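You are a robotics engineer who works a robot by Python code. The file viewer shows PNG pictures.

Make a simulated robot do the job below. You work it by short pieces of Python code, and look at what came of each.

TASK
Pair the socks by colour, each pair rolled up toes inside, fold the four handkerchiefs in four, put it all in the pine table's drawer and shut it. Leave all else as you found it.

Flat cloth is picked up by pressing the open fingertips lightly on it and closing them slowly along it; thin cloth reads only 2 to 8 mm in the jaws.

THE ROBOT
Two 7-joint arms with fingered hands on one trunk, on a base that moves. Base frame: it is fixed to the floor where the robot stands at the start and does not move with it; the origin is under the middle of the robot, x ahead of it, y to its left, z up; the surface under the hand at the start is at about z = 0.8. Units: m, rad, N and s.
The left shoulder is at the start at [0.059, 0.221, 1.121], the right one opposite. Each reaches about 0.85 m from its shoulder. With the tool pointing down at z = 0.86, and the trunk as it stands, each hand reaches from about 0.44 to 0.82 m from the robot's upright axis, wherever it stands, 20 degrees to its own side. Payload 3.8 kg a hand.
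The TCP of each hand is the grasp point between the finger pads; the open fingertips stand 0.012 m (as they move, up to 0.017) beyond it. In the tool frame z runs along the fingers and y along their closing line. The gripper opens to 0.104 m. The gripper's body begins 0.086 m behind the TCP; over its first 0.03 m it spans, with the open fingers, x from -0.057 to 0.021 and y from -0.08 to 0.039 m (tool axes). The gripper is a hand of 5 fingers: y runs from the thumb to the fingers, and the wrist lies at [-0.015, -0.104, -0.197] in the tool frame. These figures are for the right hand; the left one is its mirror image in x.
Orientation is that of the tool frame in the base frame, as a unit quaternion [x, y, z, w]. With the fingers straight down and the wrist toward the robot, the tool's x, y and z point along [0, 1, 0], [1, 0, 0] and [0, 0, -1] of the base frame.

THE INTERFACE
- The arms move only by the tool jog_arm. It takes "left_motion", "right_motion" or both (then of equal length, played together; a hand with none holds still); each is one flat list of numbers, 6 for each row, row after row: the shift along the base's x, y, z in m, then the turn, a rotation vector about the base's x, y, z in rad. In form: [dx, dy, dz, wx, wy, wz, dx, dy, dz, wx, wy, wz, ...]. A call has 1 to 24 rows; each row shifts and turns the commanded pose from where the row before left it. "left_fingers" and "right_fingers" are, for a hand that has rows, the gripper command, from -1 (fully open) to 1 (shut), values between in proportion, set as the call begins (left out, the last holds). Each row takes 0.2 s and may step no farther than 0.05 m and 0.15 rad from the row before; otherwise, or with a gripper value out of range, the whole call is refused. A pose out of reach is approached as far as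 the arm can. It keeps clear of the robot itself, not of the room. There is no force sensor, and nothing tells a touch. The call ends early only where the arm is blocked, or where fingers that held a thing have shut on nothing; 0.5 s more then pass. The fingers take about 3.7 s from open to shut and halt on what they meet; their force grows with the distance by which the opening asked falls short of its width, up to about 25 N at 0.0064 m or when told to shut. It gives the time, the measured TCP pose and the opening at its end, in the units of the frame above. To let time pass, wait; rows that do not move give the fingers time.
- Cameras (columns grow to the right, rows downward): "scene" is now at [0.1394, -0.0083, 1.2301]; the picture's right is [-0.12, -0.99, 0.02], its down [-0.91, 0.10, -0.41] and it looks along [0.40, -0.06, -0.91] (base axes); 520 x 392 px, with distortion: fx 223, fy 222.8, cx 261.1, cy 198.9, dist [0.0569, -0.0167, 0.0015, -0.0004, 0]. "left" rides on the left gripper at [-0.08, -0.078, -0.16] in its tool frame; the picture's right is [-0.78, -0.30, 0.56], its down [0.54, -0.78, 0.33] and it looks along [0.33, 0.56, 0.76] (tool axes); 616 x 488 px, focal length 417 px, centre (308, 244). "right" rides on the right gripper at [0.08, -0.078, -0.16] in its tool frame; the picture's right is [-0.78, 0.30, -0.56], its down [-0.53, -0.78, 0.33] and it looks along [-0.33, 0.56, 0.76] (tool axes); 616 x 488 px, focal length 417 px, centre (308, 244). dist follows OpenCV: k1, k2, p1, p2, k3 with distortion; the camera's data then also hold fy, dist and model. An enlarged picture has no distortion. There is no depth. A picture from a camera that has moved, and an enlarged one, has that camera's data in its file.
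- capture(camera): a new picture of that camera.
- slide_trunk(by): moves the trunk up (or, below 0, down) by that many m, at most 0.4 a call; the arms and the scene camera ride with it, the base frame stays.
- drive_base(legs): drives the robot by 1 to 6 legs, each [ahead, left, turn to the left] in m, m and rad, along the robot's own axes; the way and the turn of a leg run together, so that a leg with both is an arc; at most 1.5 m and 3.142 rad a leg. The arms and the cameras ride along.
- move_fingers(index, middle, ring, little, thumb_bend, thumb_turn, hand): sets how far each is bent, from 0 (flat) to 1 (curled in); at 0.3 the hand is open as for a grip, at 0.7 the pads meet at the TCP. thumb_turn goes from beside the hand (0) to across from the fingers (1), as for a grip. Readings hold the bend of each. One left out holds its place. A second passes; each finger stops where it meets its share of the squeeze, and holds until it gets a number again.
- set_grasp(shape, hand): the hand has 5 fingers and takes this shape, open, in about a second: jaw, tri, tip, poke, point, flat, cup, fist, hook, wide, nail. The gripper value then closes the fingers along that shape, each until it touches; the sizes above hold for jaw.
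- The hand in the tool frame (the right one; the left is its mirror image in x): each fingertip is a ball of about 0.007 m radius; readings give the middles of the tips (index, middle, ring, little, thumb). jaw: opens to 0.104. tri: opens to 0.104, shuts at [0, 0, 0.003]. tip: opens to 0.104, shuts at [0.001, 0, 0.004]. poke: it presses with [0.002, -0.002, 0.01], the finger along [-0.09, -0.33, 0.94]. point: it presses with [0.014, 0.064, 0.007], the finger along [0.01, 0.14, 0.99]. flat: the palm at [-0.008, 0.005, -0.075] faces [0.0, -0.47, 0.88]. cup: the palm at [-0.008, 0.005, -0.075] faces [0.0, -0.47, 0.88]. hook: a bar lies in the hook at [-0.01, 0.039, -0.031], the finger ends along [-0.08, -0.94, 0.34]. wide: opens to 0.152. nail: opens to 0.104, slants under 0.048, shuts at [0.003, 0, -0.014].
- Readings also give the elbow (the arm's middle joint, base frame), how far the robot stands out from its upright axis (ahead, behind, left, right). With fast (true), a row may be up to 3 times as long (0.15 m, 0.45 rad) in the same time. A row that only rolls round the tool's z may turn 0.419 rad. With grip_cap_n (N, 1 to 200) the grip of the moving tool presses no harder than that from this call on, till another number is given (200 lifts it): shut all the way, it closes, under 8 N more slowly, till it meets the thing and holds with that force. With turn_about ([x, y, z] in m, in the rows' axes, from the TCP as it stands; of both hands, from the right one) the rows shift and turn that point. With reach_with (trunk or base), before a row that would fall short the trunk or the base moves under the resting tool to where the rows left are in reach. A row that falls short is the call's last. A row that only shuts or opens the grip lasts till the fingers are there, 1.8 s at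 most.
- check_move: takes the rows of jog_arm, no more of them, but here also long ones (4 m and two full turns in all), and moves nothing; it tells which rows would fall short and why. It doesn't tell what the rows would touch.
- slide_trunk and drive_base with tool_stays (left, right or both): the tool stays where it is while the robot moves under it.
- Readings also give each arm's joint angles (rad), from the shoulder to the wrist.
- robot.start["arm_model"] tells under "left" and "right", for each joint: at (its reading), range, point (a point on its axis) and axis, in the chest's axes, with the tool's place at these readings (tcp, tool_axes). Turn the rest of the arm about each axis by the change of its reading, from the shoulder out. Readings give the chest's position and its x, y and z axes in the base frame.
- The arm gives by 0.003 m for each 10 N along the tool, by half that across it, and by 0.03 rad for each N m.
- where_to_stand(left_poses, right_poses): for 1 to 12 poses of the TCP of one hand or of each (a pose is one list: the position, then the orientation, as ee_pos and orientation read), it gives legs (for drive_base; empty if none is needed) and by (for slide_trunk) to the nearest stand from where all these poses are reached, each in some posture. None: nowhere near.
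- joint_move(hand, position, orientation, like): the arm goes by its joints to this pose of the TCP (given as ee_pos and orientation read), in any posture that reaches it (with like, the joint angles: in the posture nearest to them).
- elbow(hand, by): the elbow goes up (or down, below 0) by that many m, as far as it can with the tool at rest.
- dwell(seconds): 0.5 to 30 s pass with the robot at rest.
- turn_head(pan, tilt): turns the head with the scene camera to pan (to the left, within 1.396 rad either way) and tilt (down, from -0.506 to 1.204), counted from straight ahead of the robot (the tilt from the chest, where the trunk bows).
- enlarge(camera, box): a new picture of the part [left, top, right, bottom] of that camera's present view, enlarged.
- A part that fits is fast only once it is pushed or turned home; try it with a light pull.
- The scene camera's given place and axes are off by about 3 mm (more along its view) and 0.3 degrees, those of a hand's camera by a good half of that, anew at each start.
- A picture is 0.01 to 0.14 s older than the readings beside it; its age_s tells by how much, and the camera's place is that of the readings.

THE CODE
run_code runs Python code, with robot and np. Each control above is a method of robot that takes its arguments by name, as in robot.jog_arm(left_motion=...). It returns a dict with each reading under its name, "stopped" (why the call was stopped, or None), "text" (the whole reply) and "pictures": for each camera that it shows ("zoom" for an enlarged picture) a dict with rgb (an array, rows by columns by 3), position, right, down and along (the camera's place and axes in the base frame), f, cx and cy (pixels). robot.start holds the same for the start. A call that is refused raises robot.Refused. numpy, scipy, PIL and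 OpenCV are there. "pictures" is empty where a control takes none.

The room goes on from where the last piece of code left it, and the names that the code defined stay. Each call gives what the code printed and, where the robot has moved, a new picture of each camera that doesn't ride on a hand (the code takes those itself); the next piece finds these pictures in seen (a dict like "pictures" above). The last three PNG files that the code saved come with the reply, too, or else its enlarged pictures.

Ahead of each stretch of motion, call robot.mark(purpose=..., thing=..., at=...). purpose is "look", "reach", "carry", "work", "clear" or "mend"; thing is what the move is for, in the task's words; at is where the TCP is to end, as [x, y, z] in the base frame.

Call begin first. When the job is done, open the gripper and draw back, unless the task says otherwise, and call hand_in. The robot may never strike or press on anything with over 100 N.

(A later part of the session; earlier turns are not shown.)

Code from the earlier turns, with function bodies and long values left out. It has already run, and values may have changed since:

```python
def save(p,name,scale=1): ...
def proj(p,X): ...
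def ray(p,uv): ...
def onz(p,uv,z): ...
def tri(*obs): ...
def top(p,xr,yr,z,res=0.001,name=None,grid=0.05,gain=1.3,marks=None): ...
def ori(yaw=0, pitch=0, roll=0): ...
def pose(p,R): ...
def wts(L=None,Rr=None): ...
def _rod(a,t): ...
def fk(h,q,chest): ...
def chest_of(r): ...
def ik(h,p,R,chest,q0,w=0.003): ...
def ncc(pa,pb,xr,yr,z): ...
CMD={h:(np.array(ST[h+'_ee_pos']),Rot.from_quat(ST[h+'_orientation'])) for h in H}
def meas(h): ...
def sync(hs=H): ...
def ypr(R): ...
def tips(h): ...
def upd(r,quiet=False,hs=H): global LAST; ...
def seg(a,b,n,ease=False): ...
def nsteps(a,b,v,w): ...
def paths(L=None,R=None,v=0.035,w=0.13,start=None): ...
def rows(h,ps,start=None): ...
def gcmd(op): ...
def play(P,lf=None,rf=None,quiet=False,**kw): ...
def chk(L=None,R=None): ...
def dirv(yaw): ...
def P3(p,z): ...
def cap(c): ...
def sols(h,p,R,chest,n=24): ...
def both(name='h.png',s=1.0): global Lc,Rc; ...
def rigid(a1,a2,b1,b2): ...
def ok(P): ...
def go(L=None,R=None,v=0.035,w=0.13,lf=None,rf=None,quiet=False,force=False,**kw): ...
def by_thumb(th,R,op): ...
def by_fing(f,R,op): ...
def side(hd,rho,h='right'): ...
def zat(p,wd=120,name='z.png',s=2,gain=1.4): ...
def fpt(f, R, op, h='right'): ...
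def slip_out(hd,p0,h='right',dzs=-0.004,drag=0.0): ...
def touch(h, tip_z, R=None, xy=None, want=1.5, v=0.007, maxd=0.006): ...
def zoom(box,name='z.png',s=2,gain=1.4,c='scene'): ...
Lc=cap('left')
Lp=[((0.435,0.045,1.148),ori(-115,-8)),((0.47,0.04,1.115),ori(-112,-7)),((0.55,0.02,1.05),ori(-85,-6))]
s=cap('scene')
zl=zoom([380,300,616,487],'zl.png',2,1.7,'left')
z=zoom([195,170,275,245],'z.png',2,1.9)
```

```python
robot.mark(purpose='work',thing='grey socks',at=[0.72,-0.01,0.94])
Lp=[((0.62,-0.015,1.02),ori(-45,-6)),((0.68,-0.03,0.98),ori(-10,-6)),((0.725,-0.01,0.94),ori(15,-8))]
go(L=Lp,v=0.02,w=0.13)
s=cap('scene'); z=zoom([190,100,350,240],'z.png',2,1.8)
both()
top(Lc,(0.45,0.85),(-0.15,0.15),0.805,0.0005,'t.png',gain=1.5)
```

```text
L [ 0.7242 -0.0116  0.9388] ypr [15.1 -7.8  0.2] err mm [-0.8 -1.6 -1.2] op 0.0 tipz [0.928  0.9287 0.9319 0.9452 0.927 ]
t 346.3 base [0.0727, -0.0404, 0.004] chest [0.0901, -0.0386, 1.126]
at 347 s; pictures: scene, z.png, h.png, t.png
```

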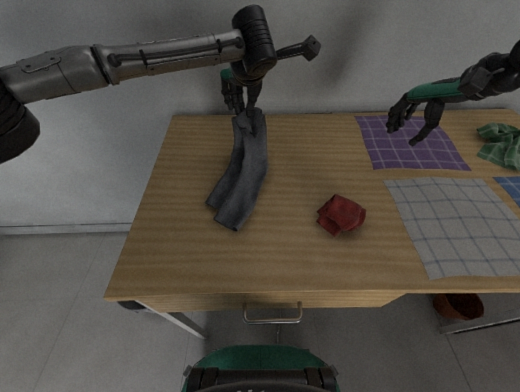

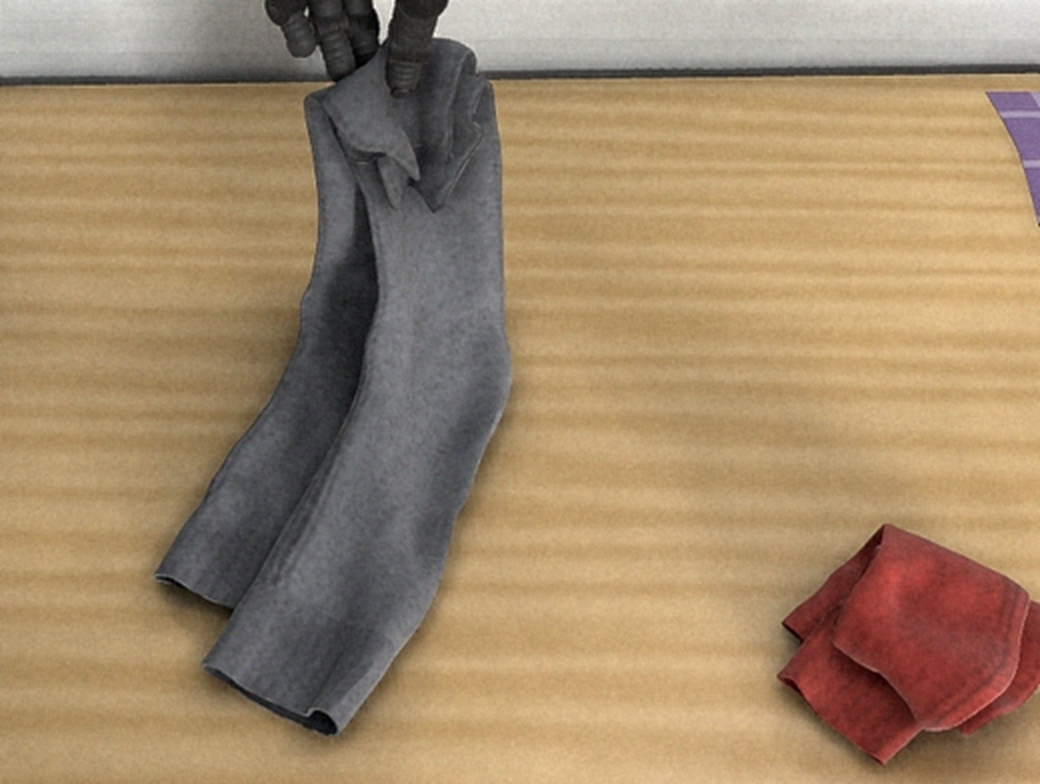

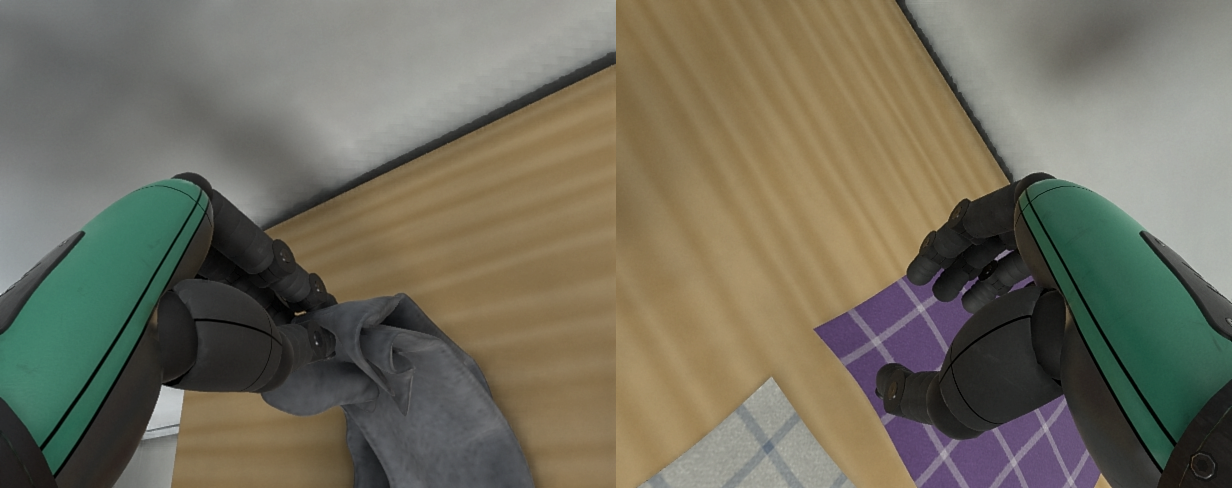

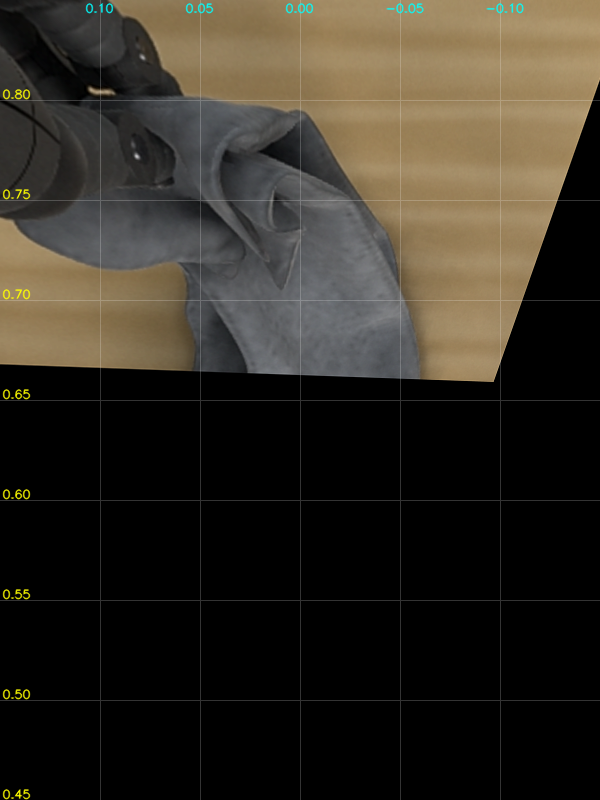

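```python
top(z,(0.45,0.85),(-0.15,0.15),0.808,0.0005,'t0.png',gain=1.8)
go(L=[((0.768,0.006,0.897),ori(20,-12))],v=0.015)
s=cap('scene'); z=zoom([190,100,350,240],'z.png',2,1.8)
both()
```

```text
L [0.7683 0.0043 0.8964] ypr [ 19.6 -11.9  -0. ] err mm [ 0.3 -1.7 -0.6] op 0.0 tipz [0.8861 0.8865 0.8894 0.9026 0.8841]
t 348.0 base [0.0728, -0.0404, 0.004] chest [0.0903, -0.0388, 1.1262]
at 348 s; pictures: scene, t0.png, z.png, h.png
```

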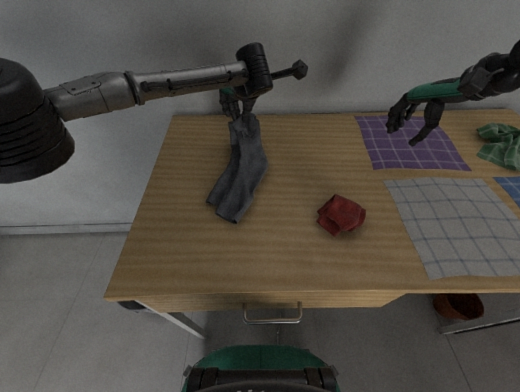

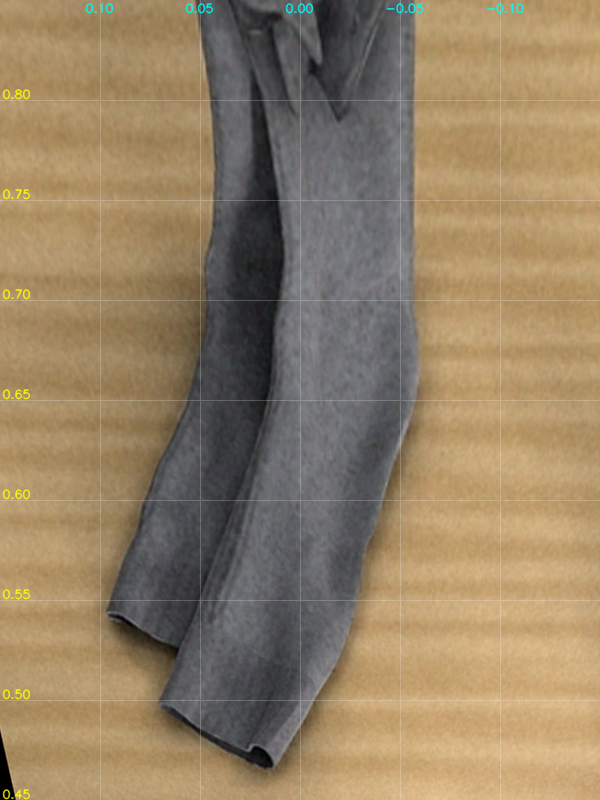

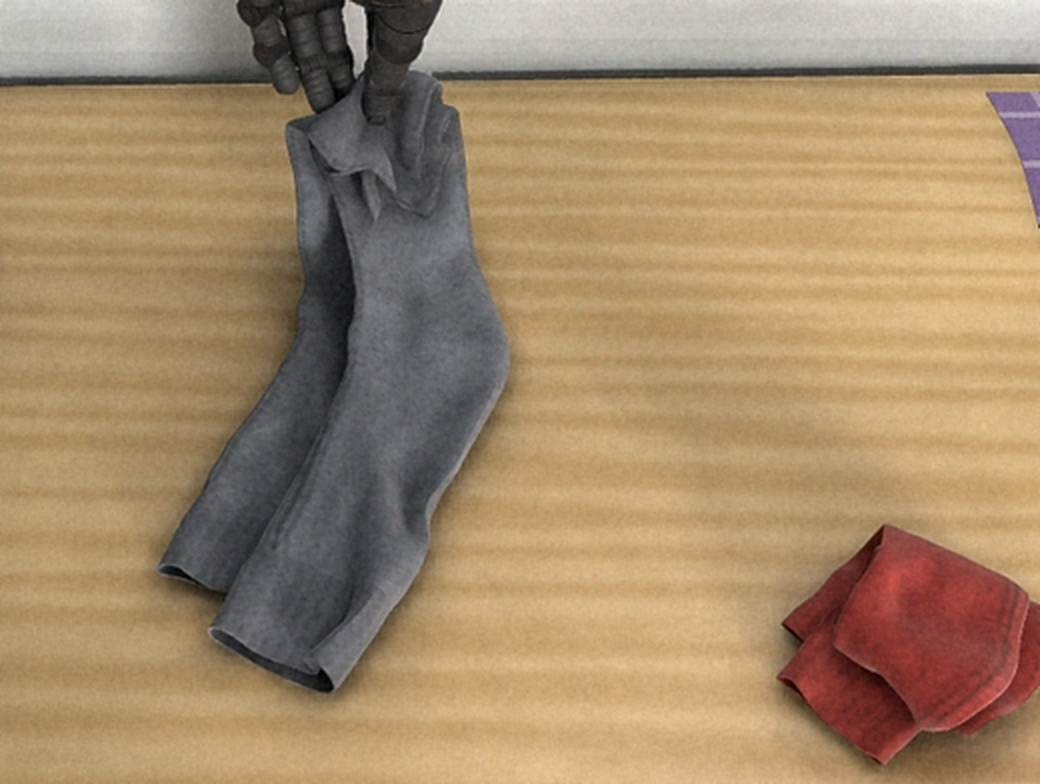

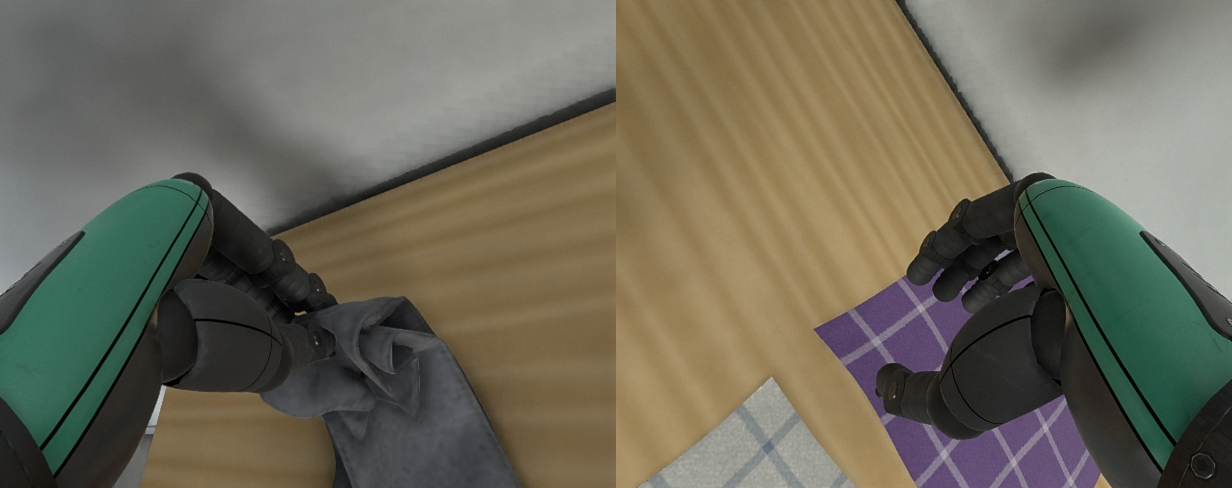

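```python
robot.mark(purpose='work',thing='grey socks',at=[0.688,-0.008,0.83])
Lp=[((0.772,0.006,0.876),ori(16,-18)),((0.745,0.002,0.868),ori(13,-28)),((0.712,-0.004,0.855),ori(11,-37)),((0.693,-0.007,0.838),ori(10,-42)),((0.688,-0.008,0.829),ori(10,-42))]
go(L=Lp,v=0.014,w=0.1)
s=cap('scene'); z=zoom([190,100,350,240],'z.png',2,1.8)
both()
```

```text
L [ 0.688  -0.0098  0.8288] ypr [ 10.  -41.6  -0.1] err mm [ 0.  -1.8 -0.2] op 0.0 tipz [0.8225 0.8204 0.8215 0.8329 0.8149]
t 350.4 base [0.0727, -0.0404, 0.004] chest [0.0901, -0.0387, 1.1263]
at 351 s; pictures: scene, z.png, h.png
```

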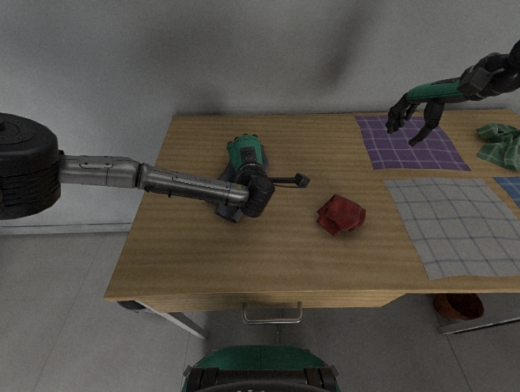

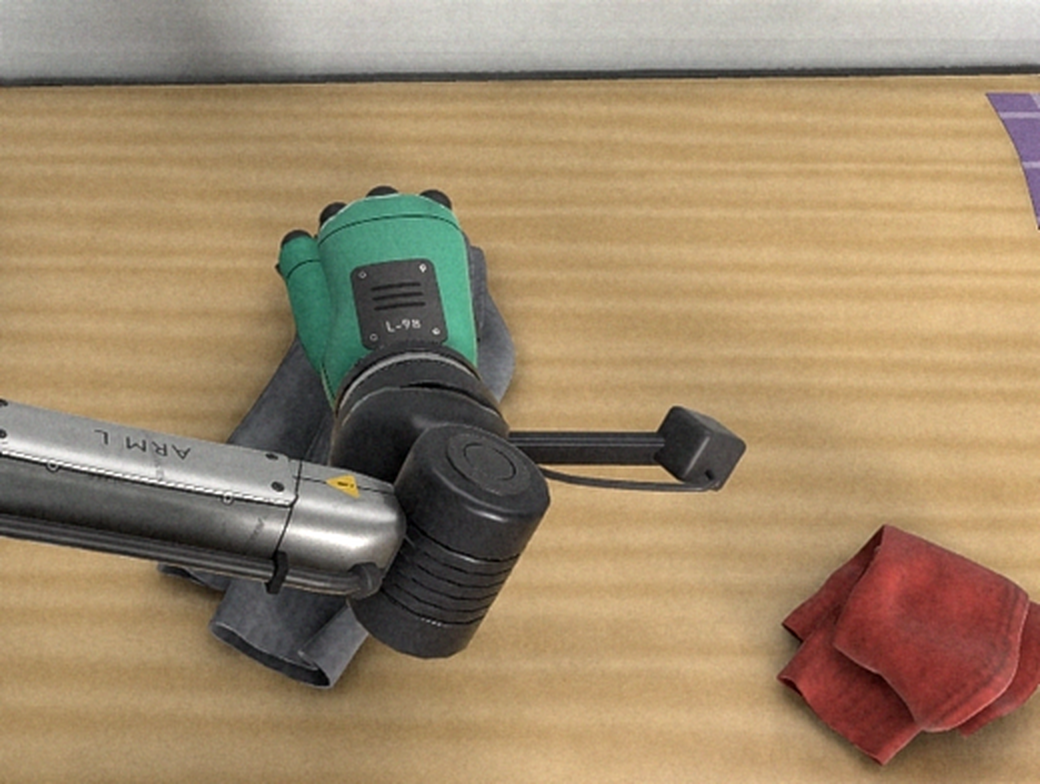

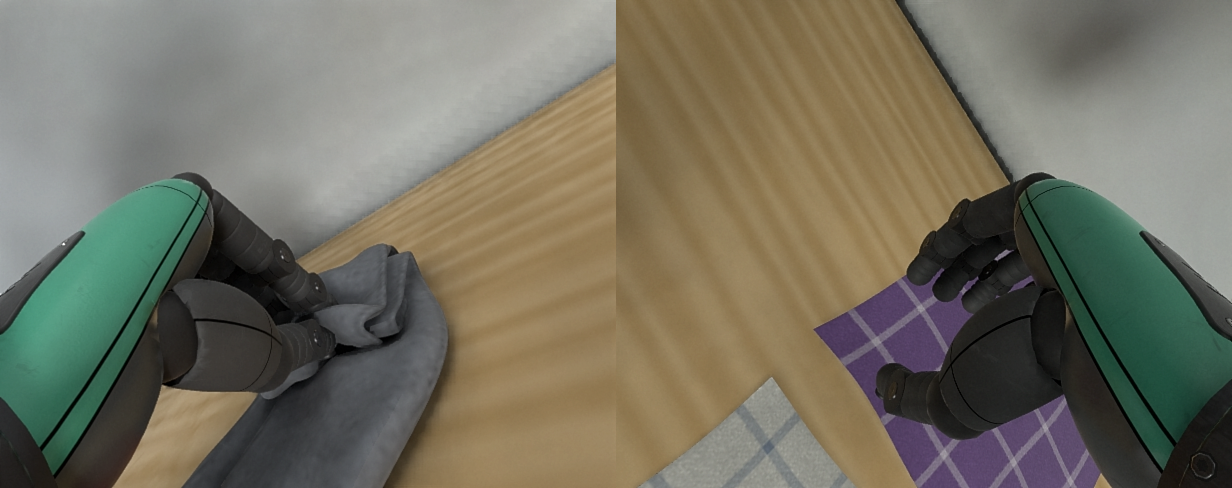

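```python
zl=zoom([240,220,480,410],'zl.png',2,1.7,'left')
slip_out(10,-42,h='left')
p=CMD['left'][0].copy()
go(L=[(p+[0.004,0,0.025],ori(10,-4)),(p+[0.03,0.002,0.05],ori(10,5))],v=0.02,lf=gcmd(0.053))
z=zat([0.66,0.0,0.81],130,'z.png',2,1.8)
both()
```

```text
L [ 0.6677 -0.0143  0.825 ] ypr [10.1 -6.2 -0.1] err mm [ 0.4 -1.7 -0.6] op 0.0415 tipz [0.817  0.8164 0.8205 0.8335 0.8122]
t 352.5 base [0.0727, -0.0404, 0.004] chest [0.0899, -0.0385, 1.1272]
L [ 0.6974 -0.0126  0.8751] ypr [10.1  5.3  0.2] err mm [ 0.1 -2.  -0.5] op 0.0525 tipz [0.8615 0.8615 0.8644 0.877  0.8688]
t 353.8 base [0.0728, -0.0404, 0.004] chest [0.0901, -0.0386, 1.1268]
at 354 s; pictures: scene, zl.png, z.png, h.png
```

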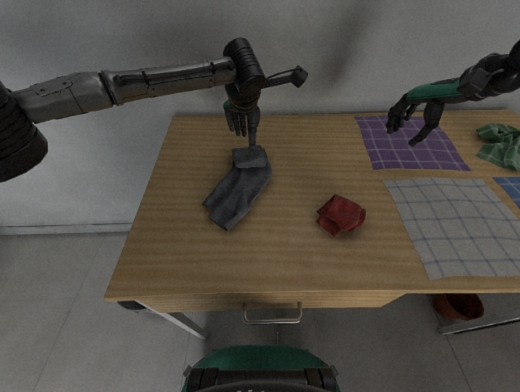

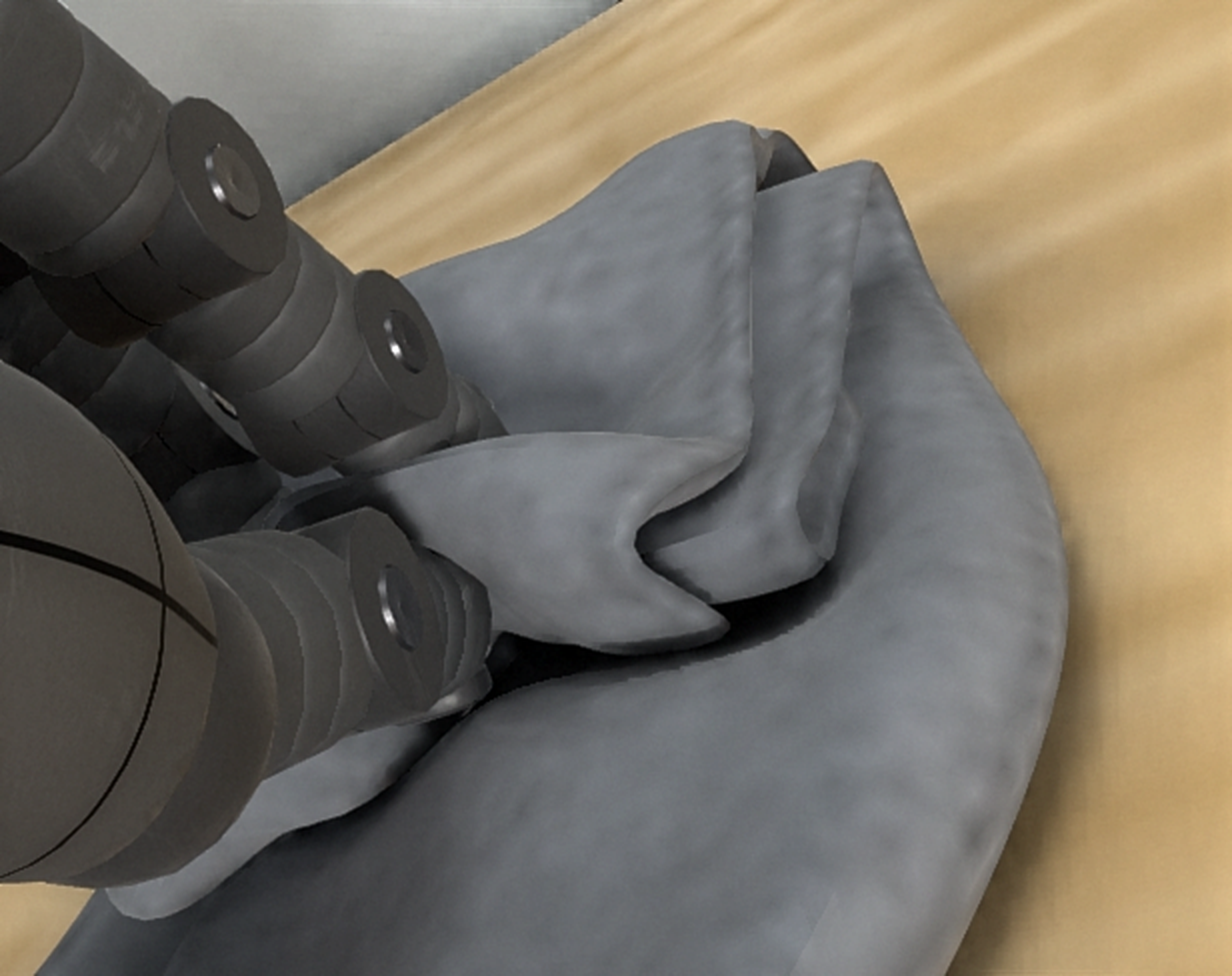

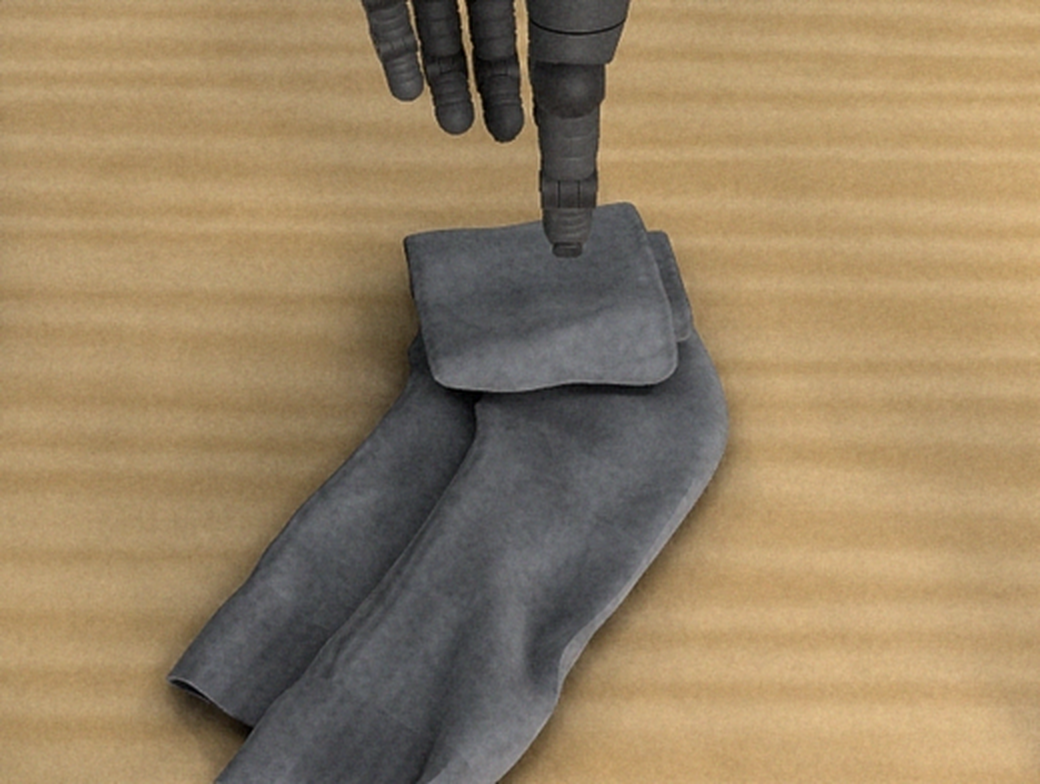

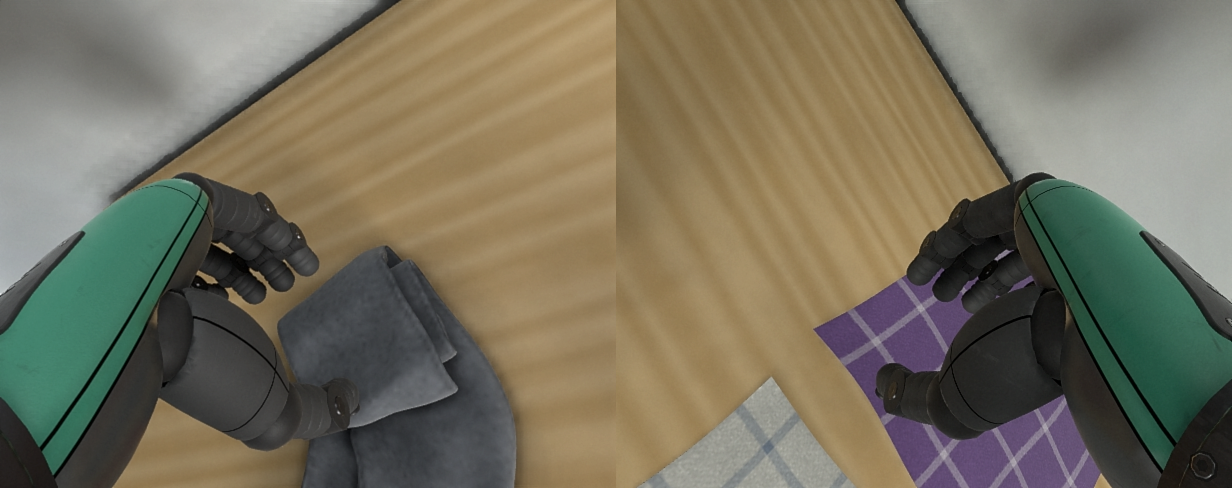

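```python
z=zat([0.60,0.0,0.81],150,'z.png',2,1.8)
top(z,(0.43,0.80),(-0.12,0.15),0.812,0.0005,'t.png',gain=1.8)
for n,a,b in [('far R',(633,205),(387,246)),('far L',(405,238),(279,322)),('near R',(668,380),(457,390))]:
    pass
z0=zat([0.66,0.0,0.81],130,'z0.png',2,1.8)
for n,a,b in [('far R',(633,205),(387,246)),('far L',(405,238),(279,322)),('near R',(668,380),(457,390))]:
    print(n,tri((z0,(a[0]/2,a[1]/2)),(Lc,b)))
top(Lc,(0.58,0.80),(-0.12,0.12),0.82,0.0005,'t2.png',gain=1.5,marks=[t[:2] for t in tips('left')])
```

```text
far R (array([ 0.7389, -0.0395,  0.824 ]), [0.0020566093420210894, 0.0020566093420211476])
far L (array([0.7197, 0.0417, 0.8248]), [0.0016888295544093771, 0.0016888295544092767])
near R (array([ 0.6559, -0.0504,  0.819 ]), [0.0010678036084086433, 0.001067803608408695])
at 354 s; pictures: t.png, z0.png, t2.png
```

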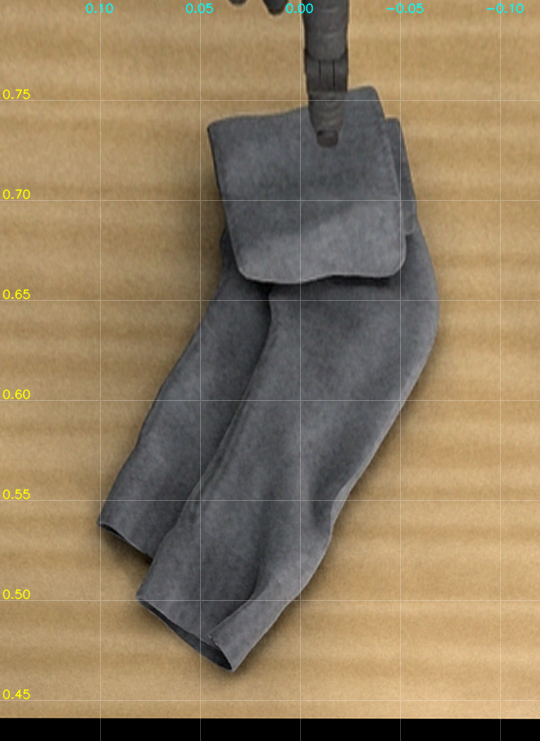

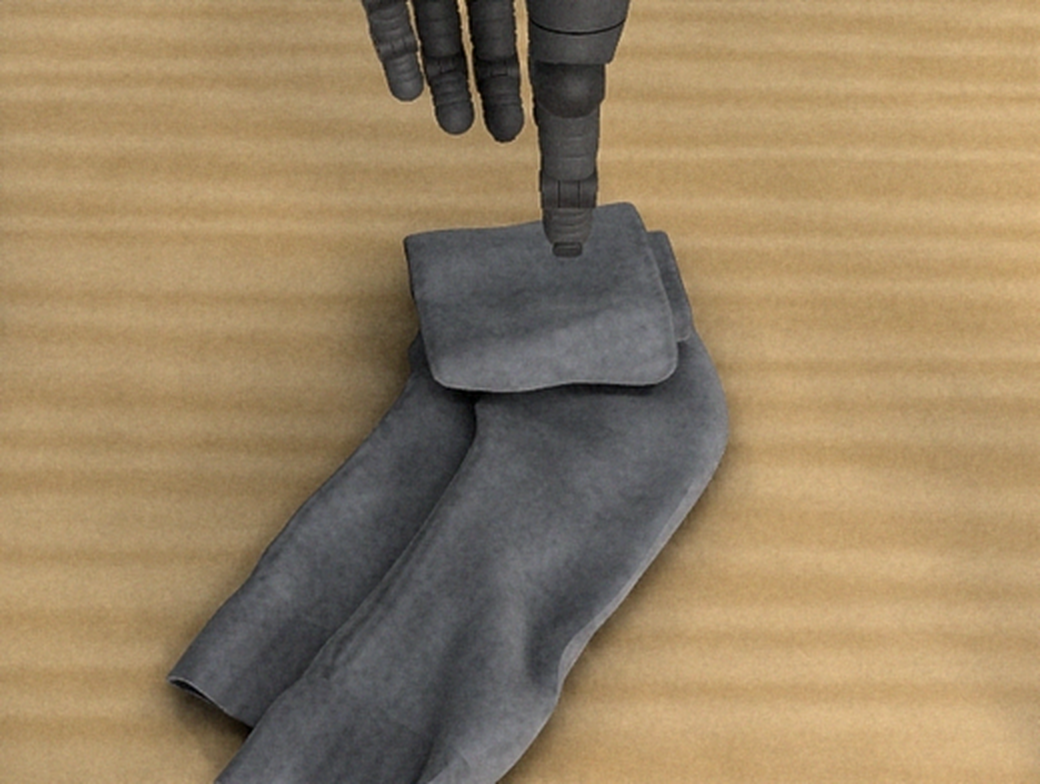

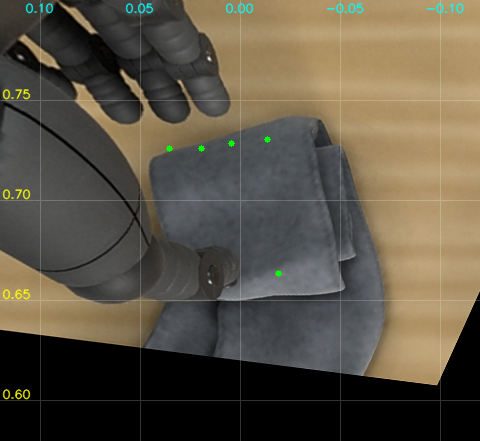

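```python
def grab_fold(h,far,hd,pit=22,op=0.053,zc=0.810,adv=0.03,back=0.018):
    R_=ori(hd,pit); f=P3(far,zc)+back*dirv(hd)
    k=h[0].upper()
    go(**{k:[(fpt(f+[0,0,0.035],R_,op,h),R_),(fpt(f+[0,0,0.008],R_,op,h),R_),(fpt(f,R_,op,h),R_)]},v=[0.03,0.015,0.008],**{h[0]+'f':gcmd(op)})
    n=int(round(op/0.0056)); ps=[]
    for i in range(1,n+1):
        s_=i/n; ps.append((fpt(f-adv*s_*dirv(hd),R_,max(0.002,op*(1-s_)),h),R_))
    return play({h:ps+[ps[-1]]},**{h[0]+'f':1.0})
robot.mark(purpose='work',thing='grey socks',at=[0.712,-0.006,0.816])
grab_fold('left',(0.731,-0.002),8,pit=20)
both()
```

```text
L [ 0.7199 -0.0077  0.8246] ypr [ 8.  20.1  0.1] err mm [ 0.5 -1.5 -0.6] op 0.0525 tipz [0.8028 0.8026 0.8054 0.8168 0.8271]
t 355.3 base [0.0727, -0.0404, 0.004] chest [0.0901, -0.0386, 1.1268]
L [ 0.713  -0.0087  0.817 ] ypr [ 8. 20.  0.] err mm [-0.4 -1.7  0.5] op 0.0 tipz [0.8048 0.804  0.8095 0.8217 0.8107]
t 357.8 base [0.0728, -0.0404, 0.004] chest [0.0894, -0.0386, 1.1276]
at 358 s; pictures: scene, h.png
```

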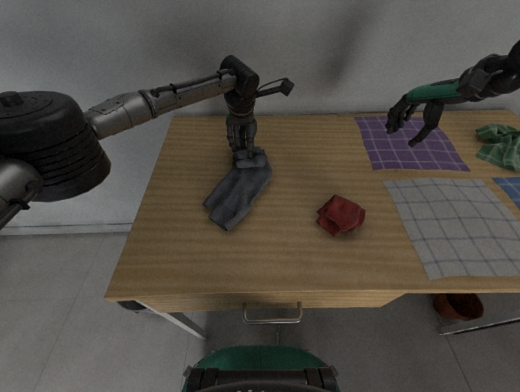

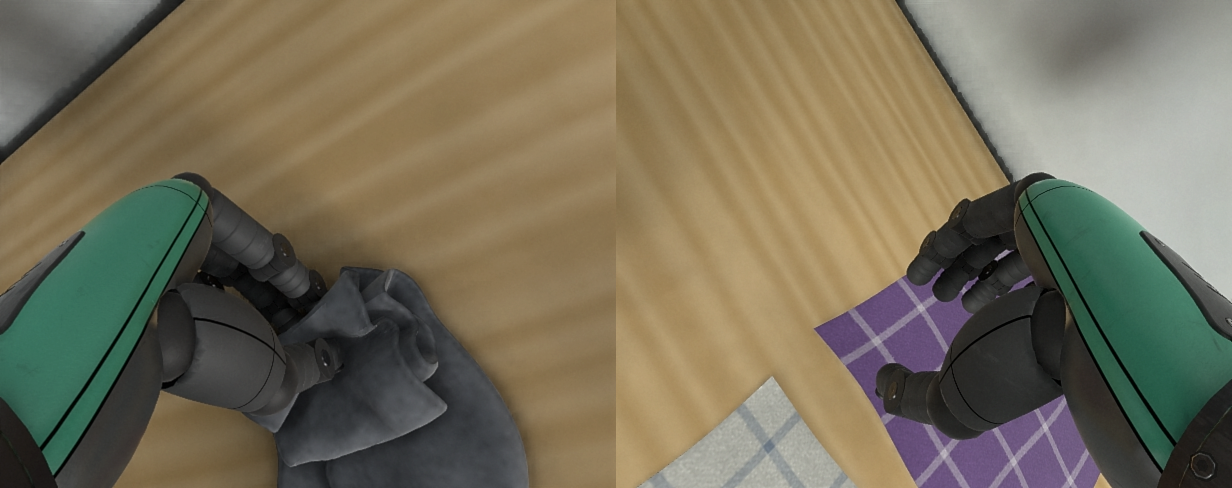

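```python
robot.mark(purpose='work',thing='grey socks',at=[0.606,0.004,0.835])
Lp=[((0.703,-0.008,0.842),ori(5,3)),((0.668,-0.008,0.86),ori(-5,-20)),((0.632,-0.003,0.853),ori(-15,-36)),((0.606,0.004,0.835),ori(-22,-43))]
go(L=Lp,v=0.014,w=0.11)
both()
zl=zoom([240,200,520,420],'zl.png',2,1.7,'left')
```

```text
L [0.6059 0.002  0.835 ] ypr [-22.3 -43.1   0.2] err mm [-0.1 -2.   0. ] op 0.0 tipz [0.8294 0.8273 0.828  0.8376 0.8189]
t 361.1 base [0.0727, -0.0404, 0.004] chest [0.0898, -0.0384, 1.1275]
at 361 s; pictures: scene, h.png, zl.png
```

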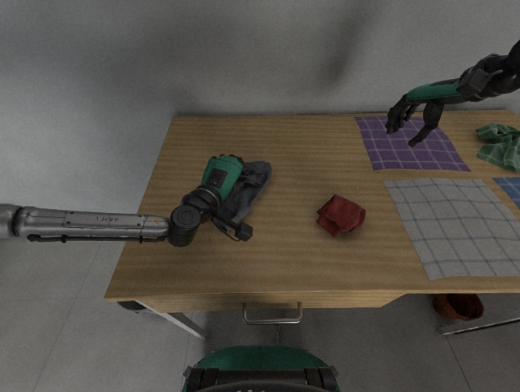

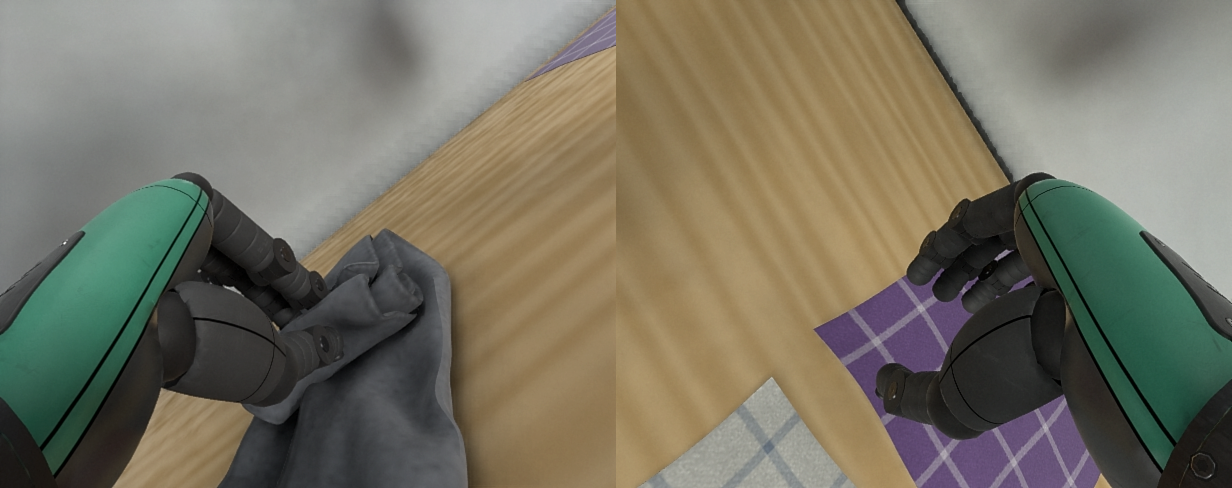

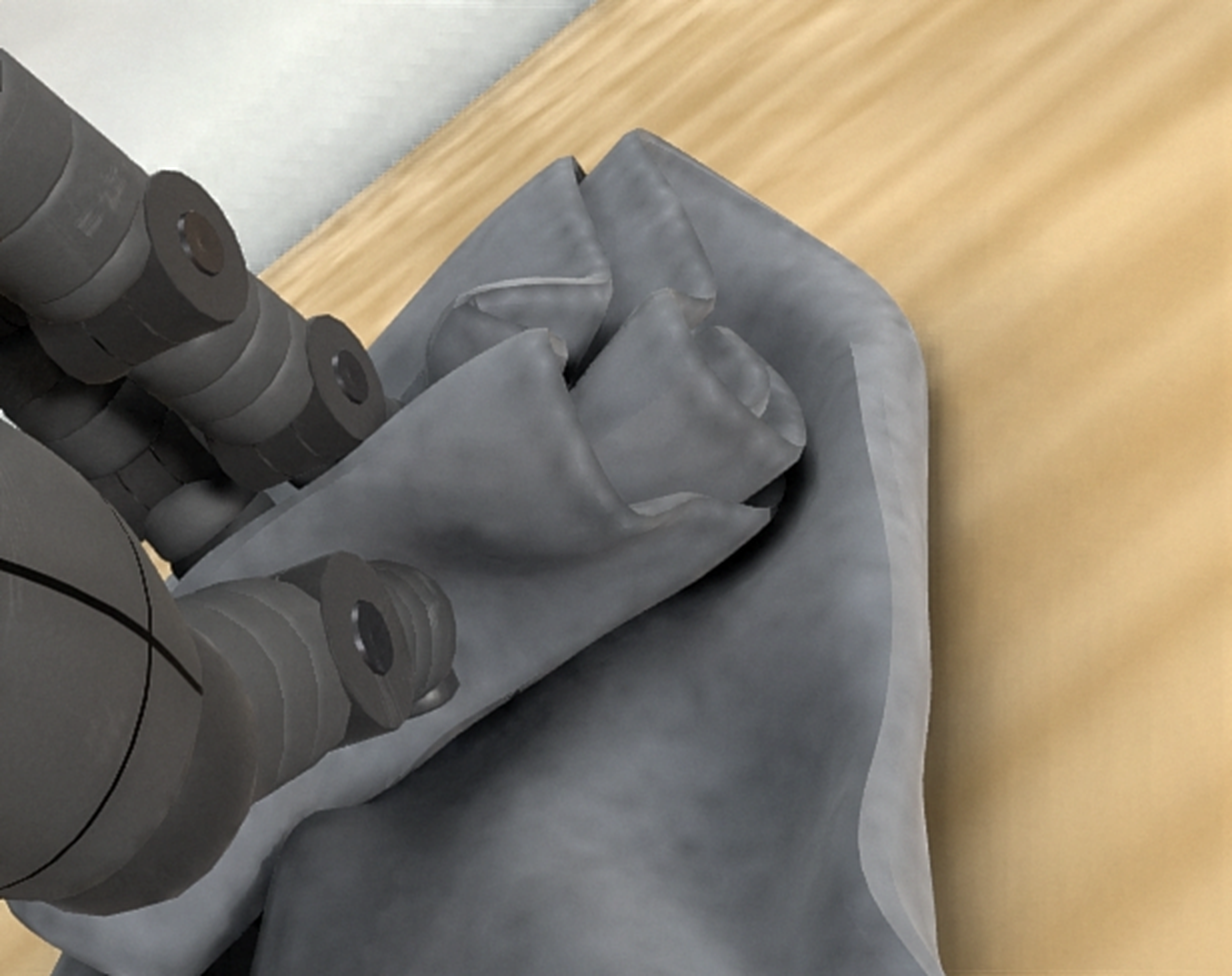

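```python
slip_out(-22,-43,h='left')
p=CMD['left'][0].copy()
go(L=[(p+[0.004,0,0.025],ori(-22,-4)),(p+0.035*dirv(-22)+[0,0,0.052],ori(-20,8))],v=0.02,lf=gcmd(0.056))
z=zat([0.60,0.0,0.81],130,'z.png',2,1.8)
both()
top(z,(0.43,0.76),(-0.12,0.15),0.815,0.0005,'t.png',gain=1.8)
```

```text
L [0.5872 0.0062 0.8321] ypr [-22.1  -6.    0.1] err mm [-0.6 -2.5 -0.4] op 0.0406 tipz [0.8232 0.8239 0.8285 0.8402 0.8197]
t 363.1 base [0.0727, -0.0404, 0.004] chest [0.0899, -0.0387, 1.1272]
L [ 0.6206 -0.0062  0.8846] ypr [-19.9   8.3  -0.2] err mm [ 0.4 -1.8  0.1] op 0.0563 tipz [0.8686 0.8687 0.8719 0.8845 0.8797]
t 364.5 base [0.0727, -0.0404, 0.004] chest [0.0905, -0.0386, 1.126]
at 365 s; pictures: scene, z.png, h.png, t.png
```

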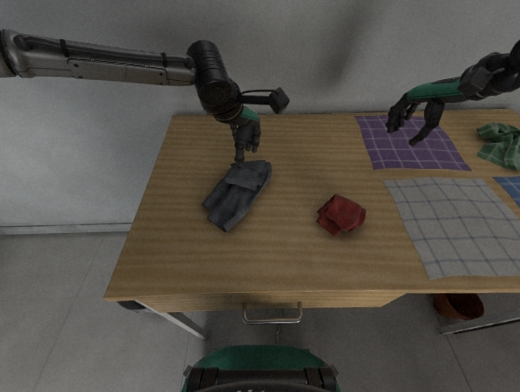

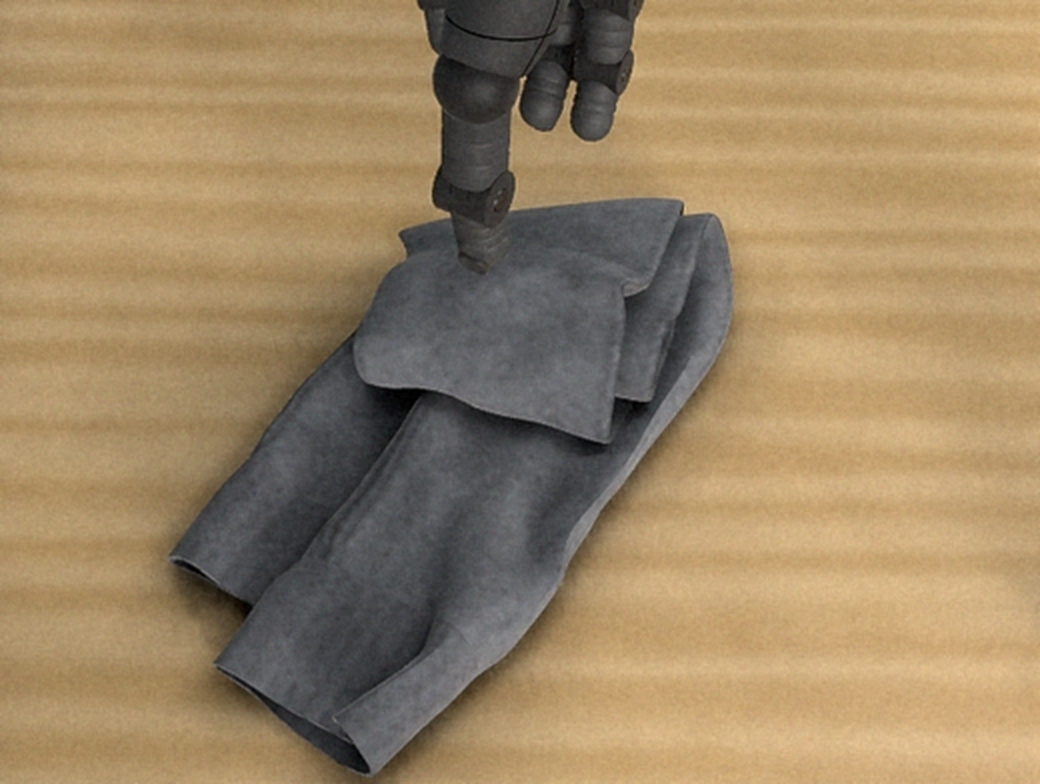

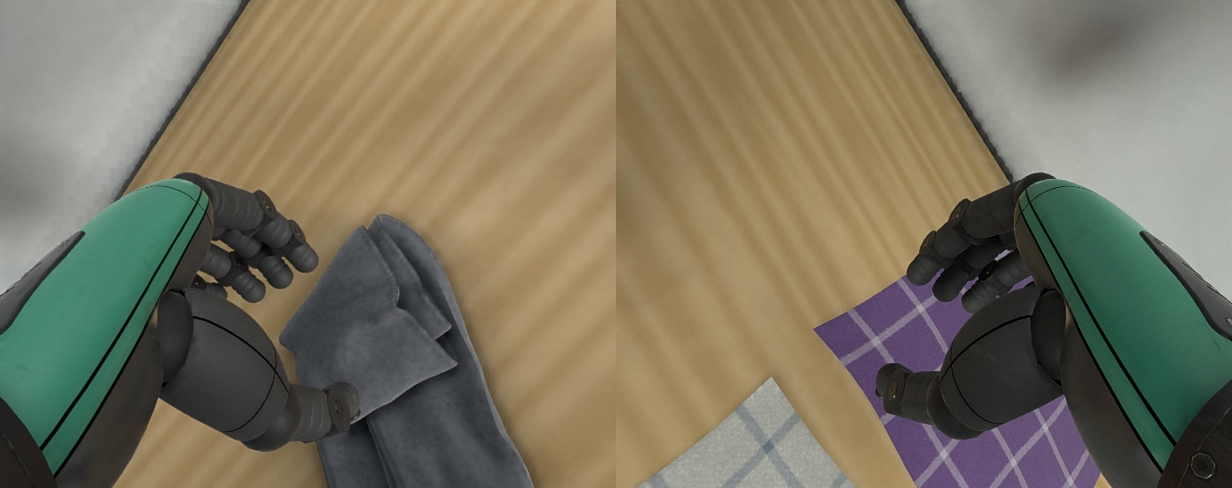

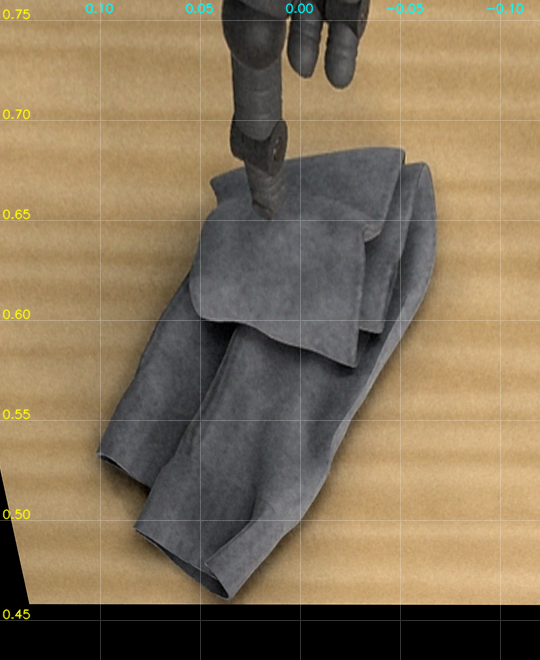

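```python
a=tri((z,(680/2,202/2)),(Lc,(365,227)))[0]; b=tri((z,(402/2,233/2)),(Lc,(279,341)))[0]; print(a,b)
far=(a+b)/2; print(far)
robot.mark(purpose='work',thing='grey socks',at=[0.54,0.033,0.838])
grab_fold('left',(far[0]+0.003,far[1]-0.003),-5,pit=24,op=0.056,adv=0.033)
both()
```

```text
[ 0.6508 -0.0517  0.846 ] [0.66   0.0415 0.8231]
[ 0.6554 -0.0051  0.8345]
L [ 0.6448 -0.0116  0.8278] ypr [-5.2 24.3 -0.3] err mm [-1.1 -2.1 -0.1] op 0.0563 tipz [0.803  0.803  0.8058 0.8169 0.8328]
t 366.2 base [0.0728, -0.0404, 0.004] chest [0.0904, -0.0384, 1.1269]
L [ 0.6377 -0.0105  0.818 ] ypr [-5.1 24.3 -0.4] err mm [ 0.1 -1.7  1.1] op 0.0 tipz [0.8042 0.8044 0.8094 0.8209 0.8159]
t 368.9 base [0.0728, -0.0404, 0.004] chest [0.0901, -0.0387, 1.1269]
at 369 s; pictures: scene, h.png
```

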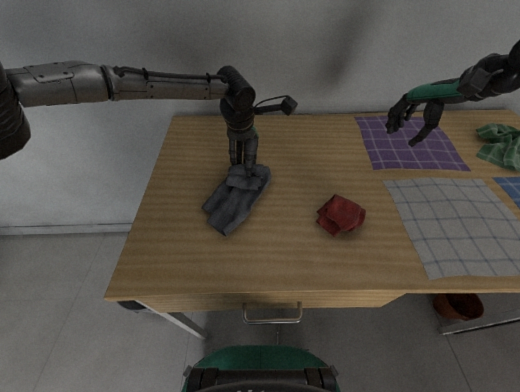

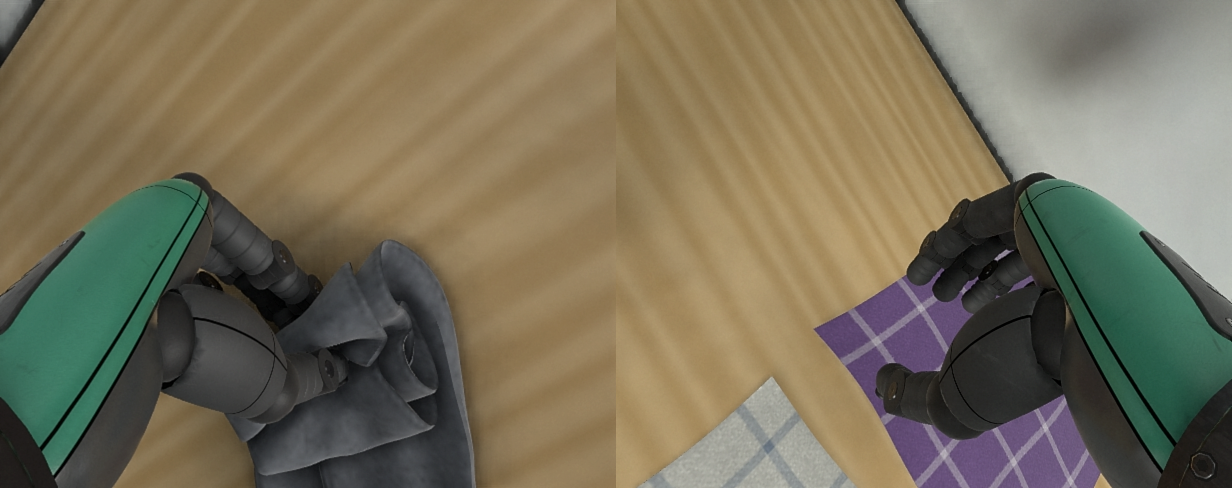

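```python
Lp=[((0.63,-0.008,0.845),ori(-10,3)),((0.595,0.003,0.865),ori(-18,-20)),((0.557,0.02,0.858),ori(-25,-35)),((0.530,0.034,0.838),ori(-27,-42))]
go(L=Lp,v=0.014,w=0.11)
both()
zl=zoom([240,200,520,420],'zl.png',2,1.7,'left')
```

```text
L [0.5293 0.0331 0.8379] ypr [-27.1 -41.5   0. ] err mm [-0.7 -0.9 -0.1] op 0.0 tipz [0.8304 0.8302 0.8309 0.8417 0.8178]
t 373.0 base [0.0727, -0.0404, 0.004] chest [0.0902, -0.0385, 1.1272]
at 373 s; pictures: scene, h.png, zl.png
```

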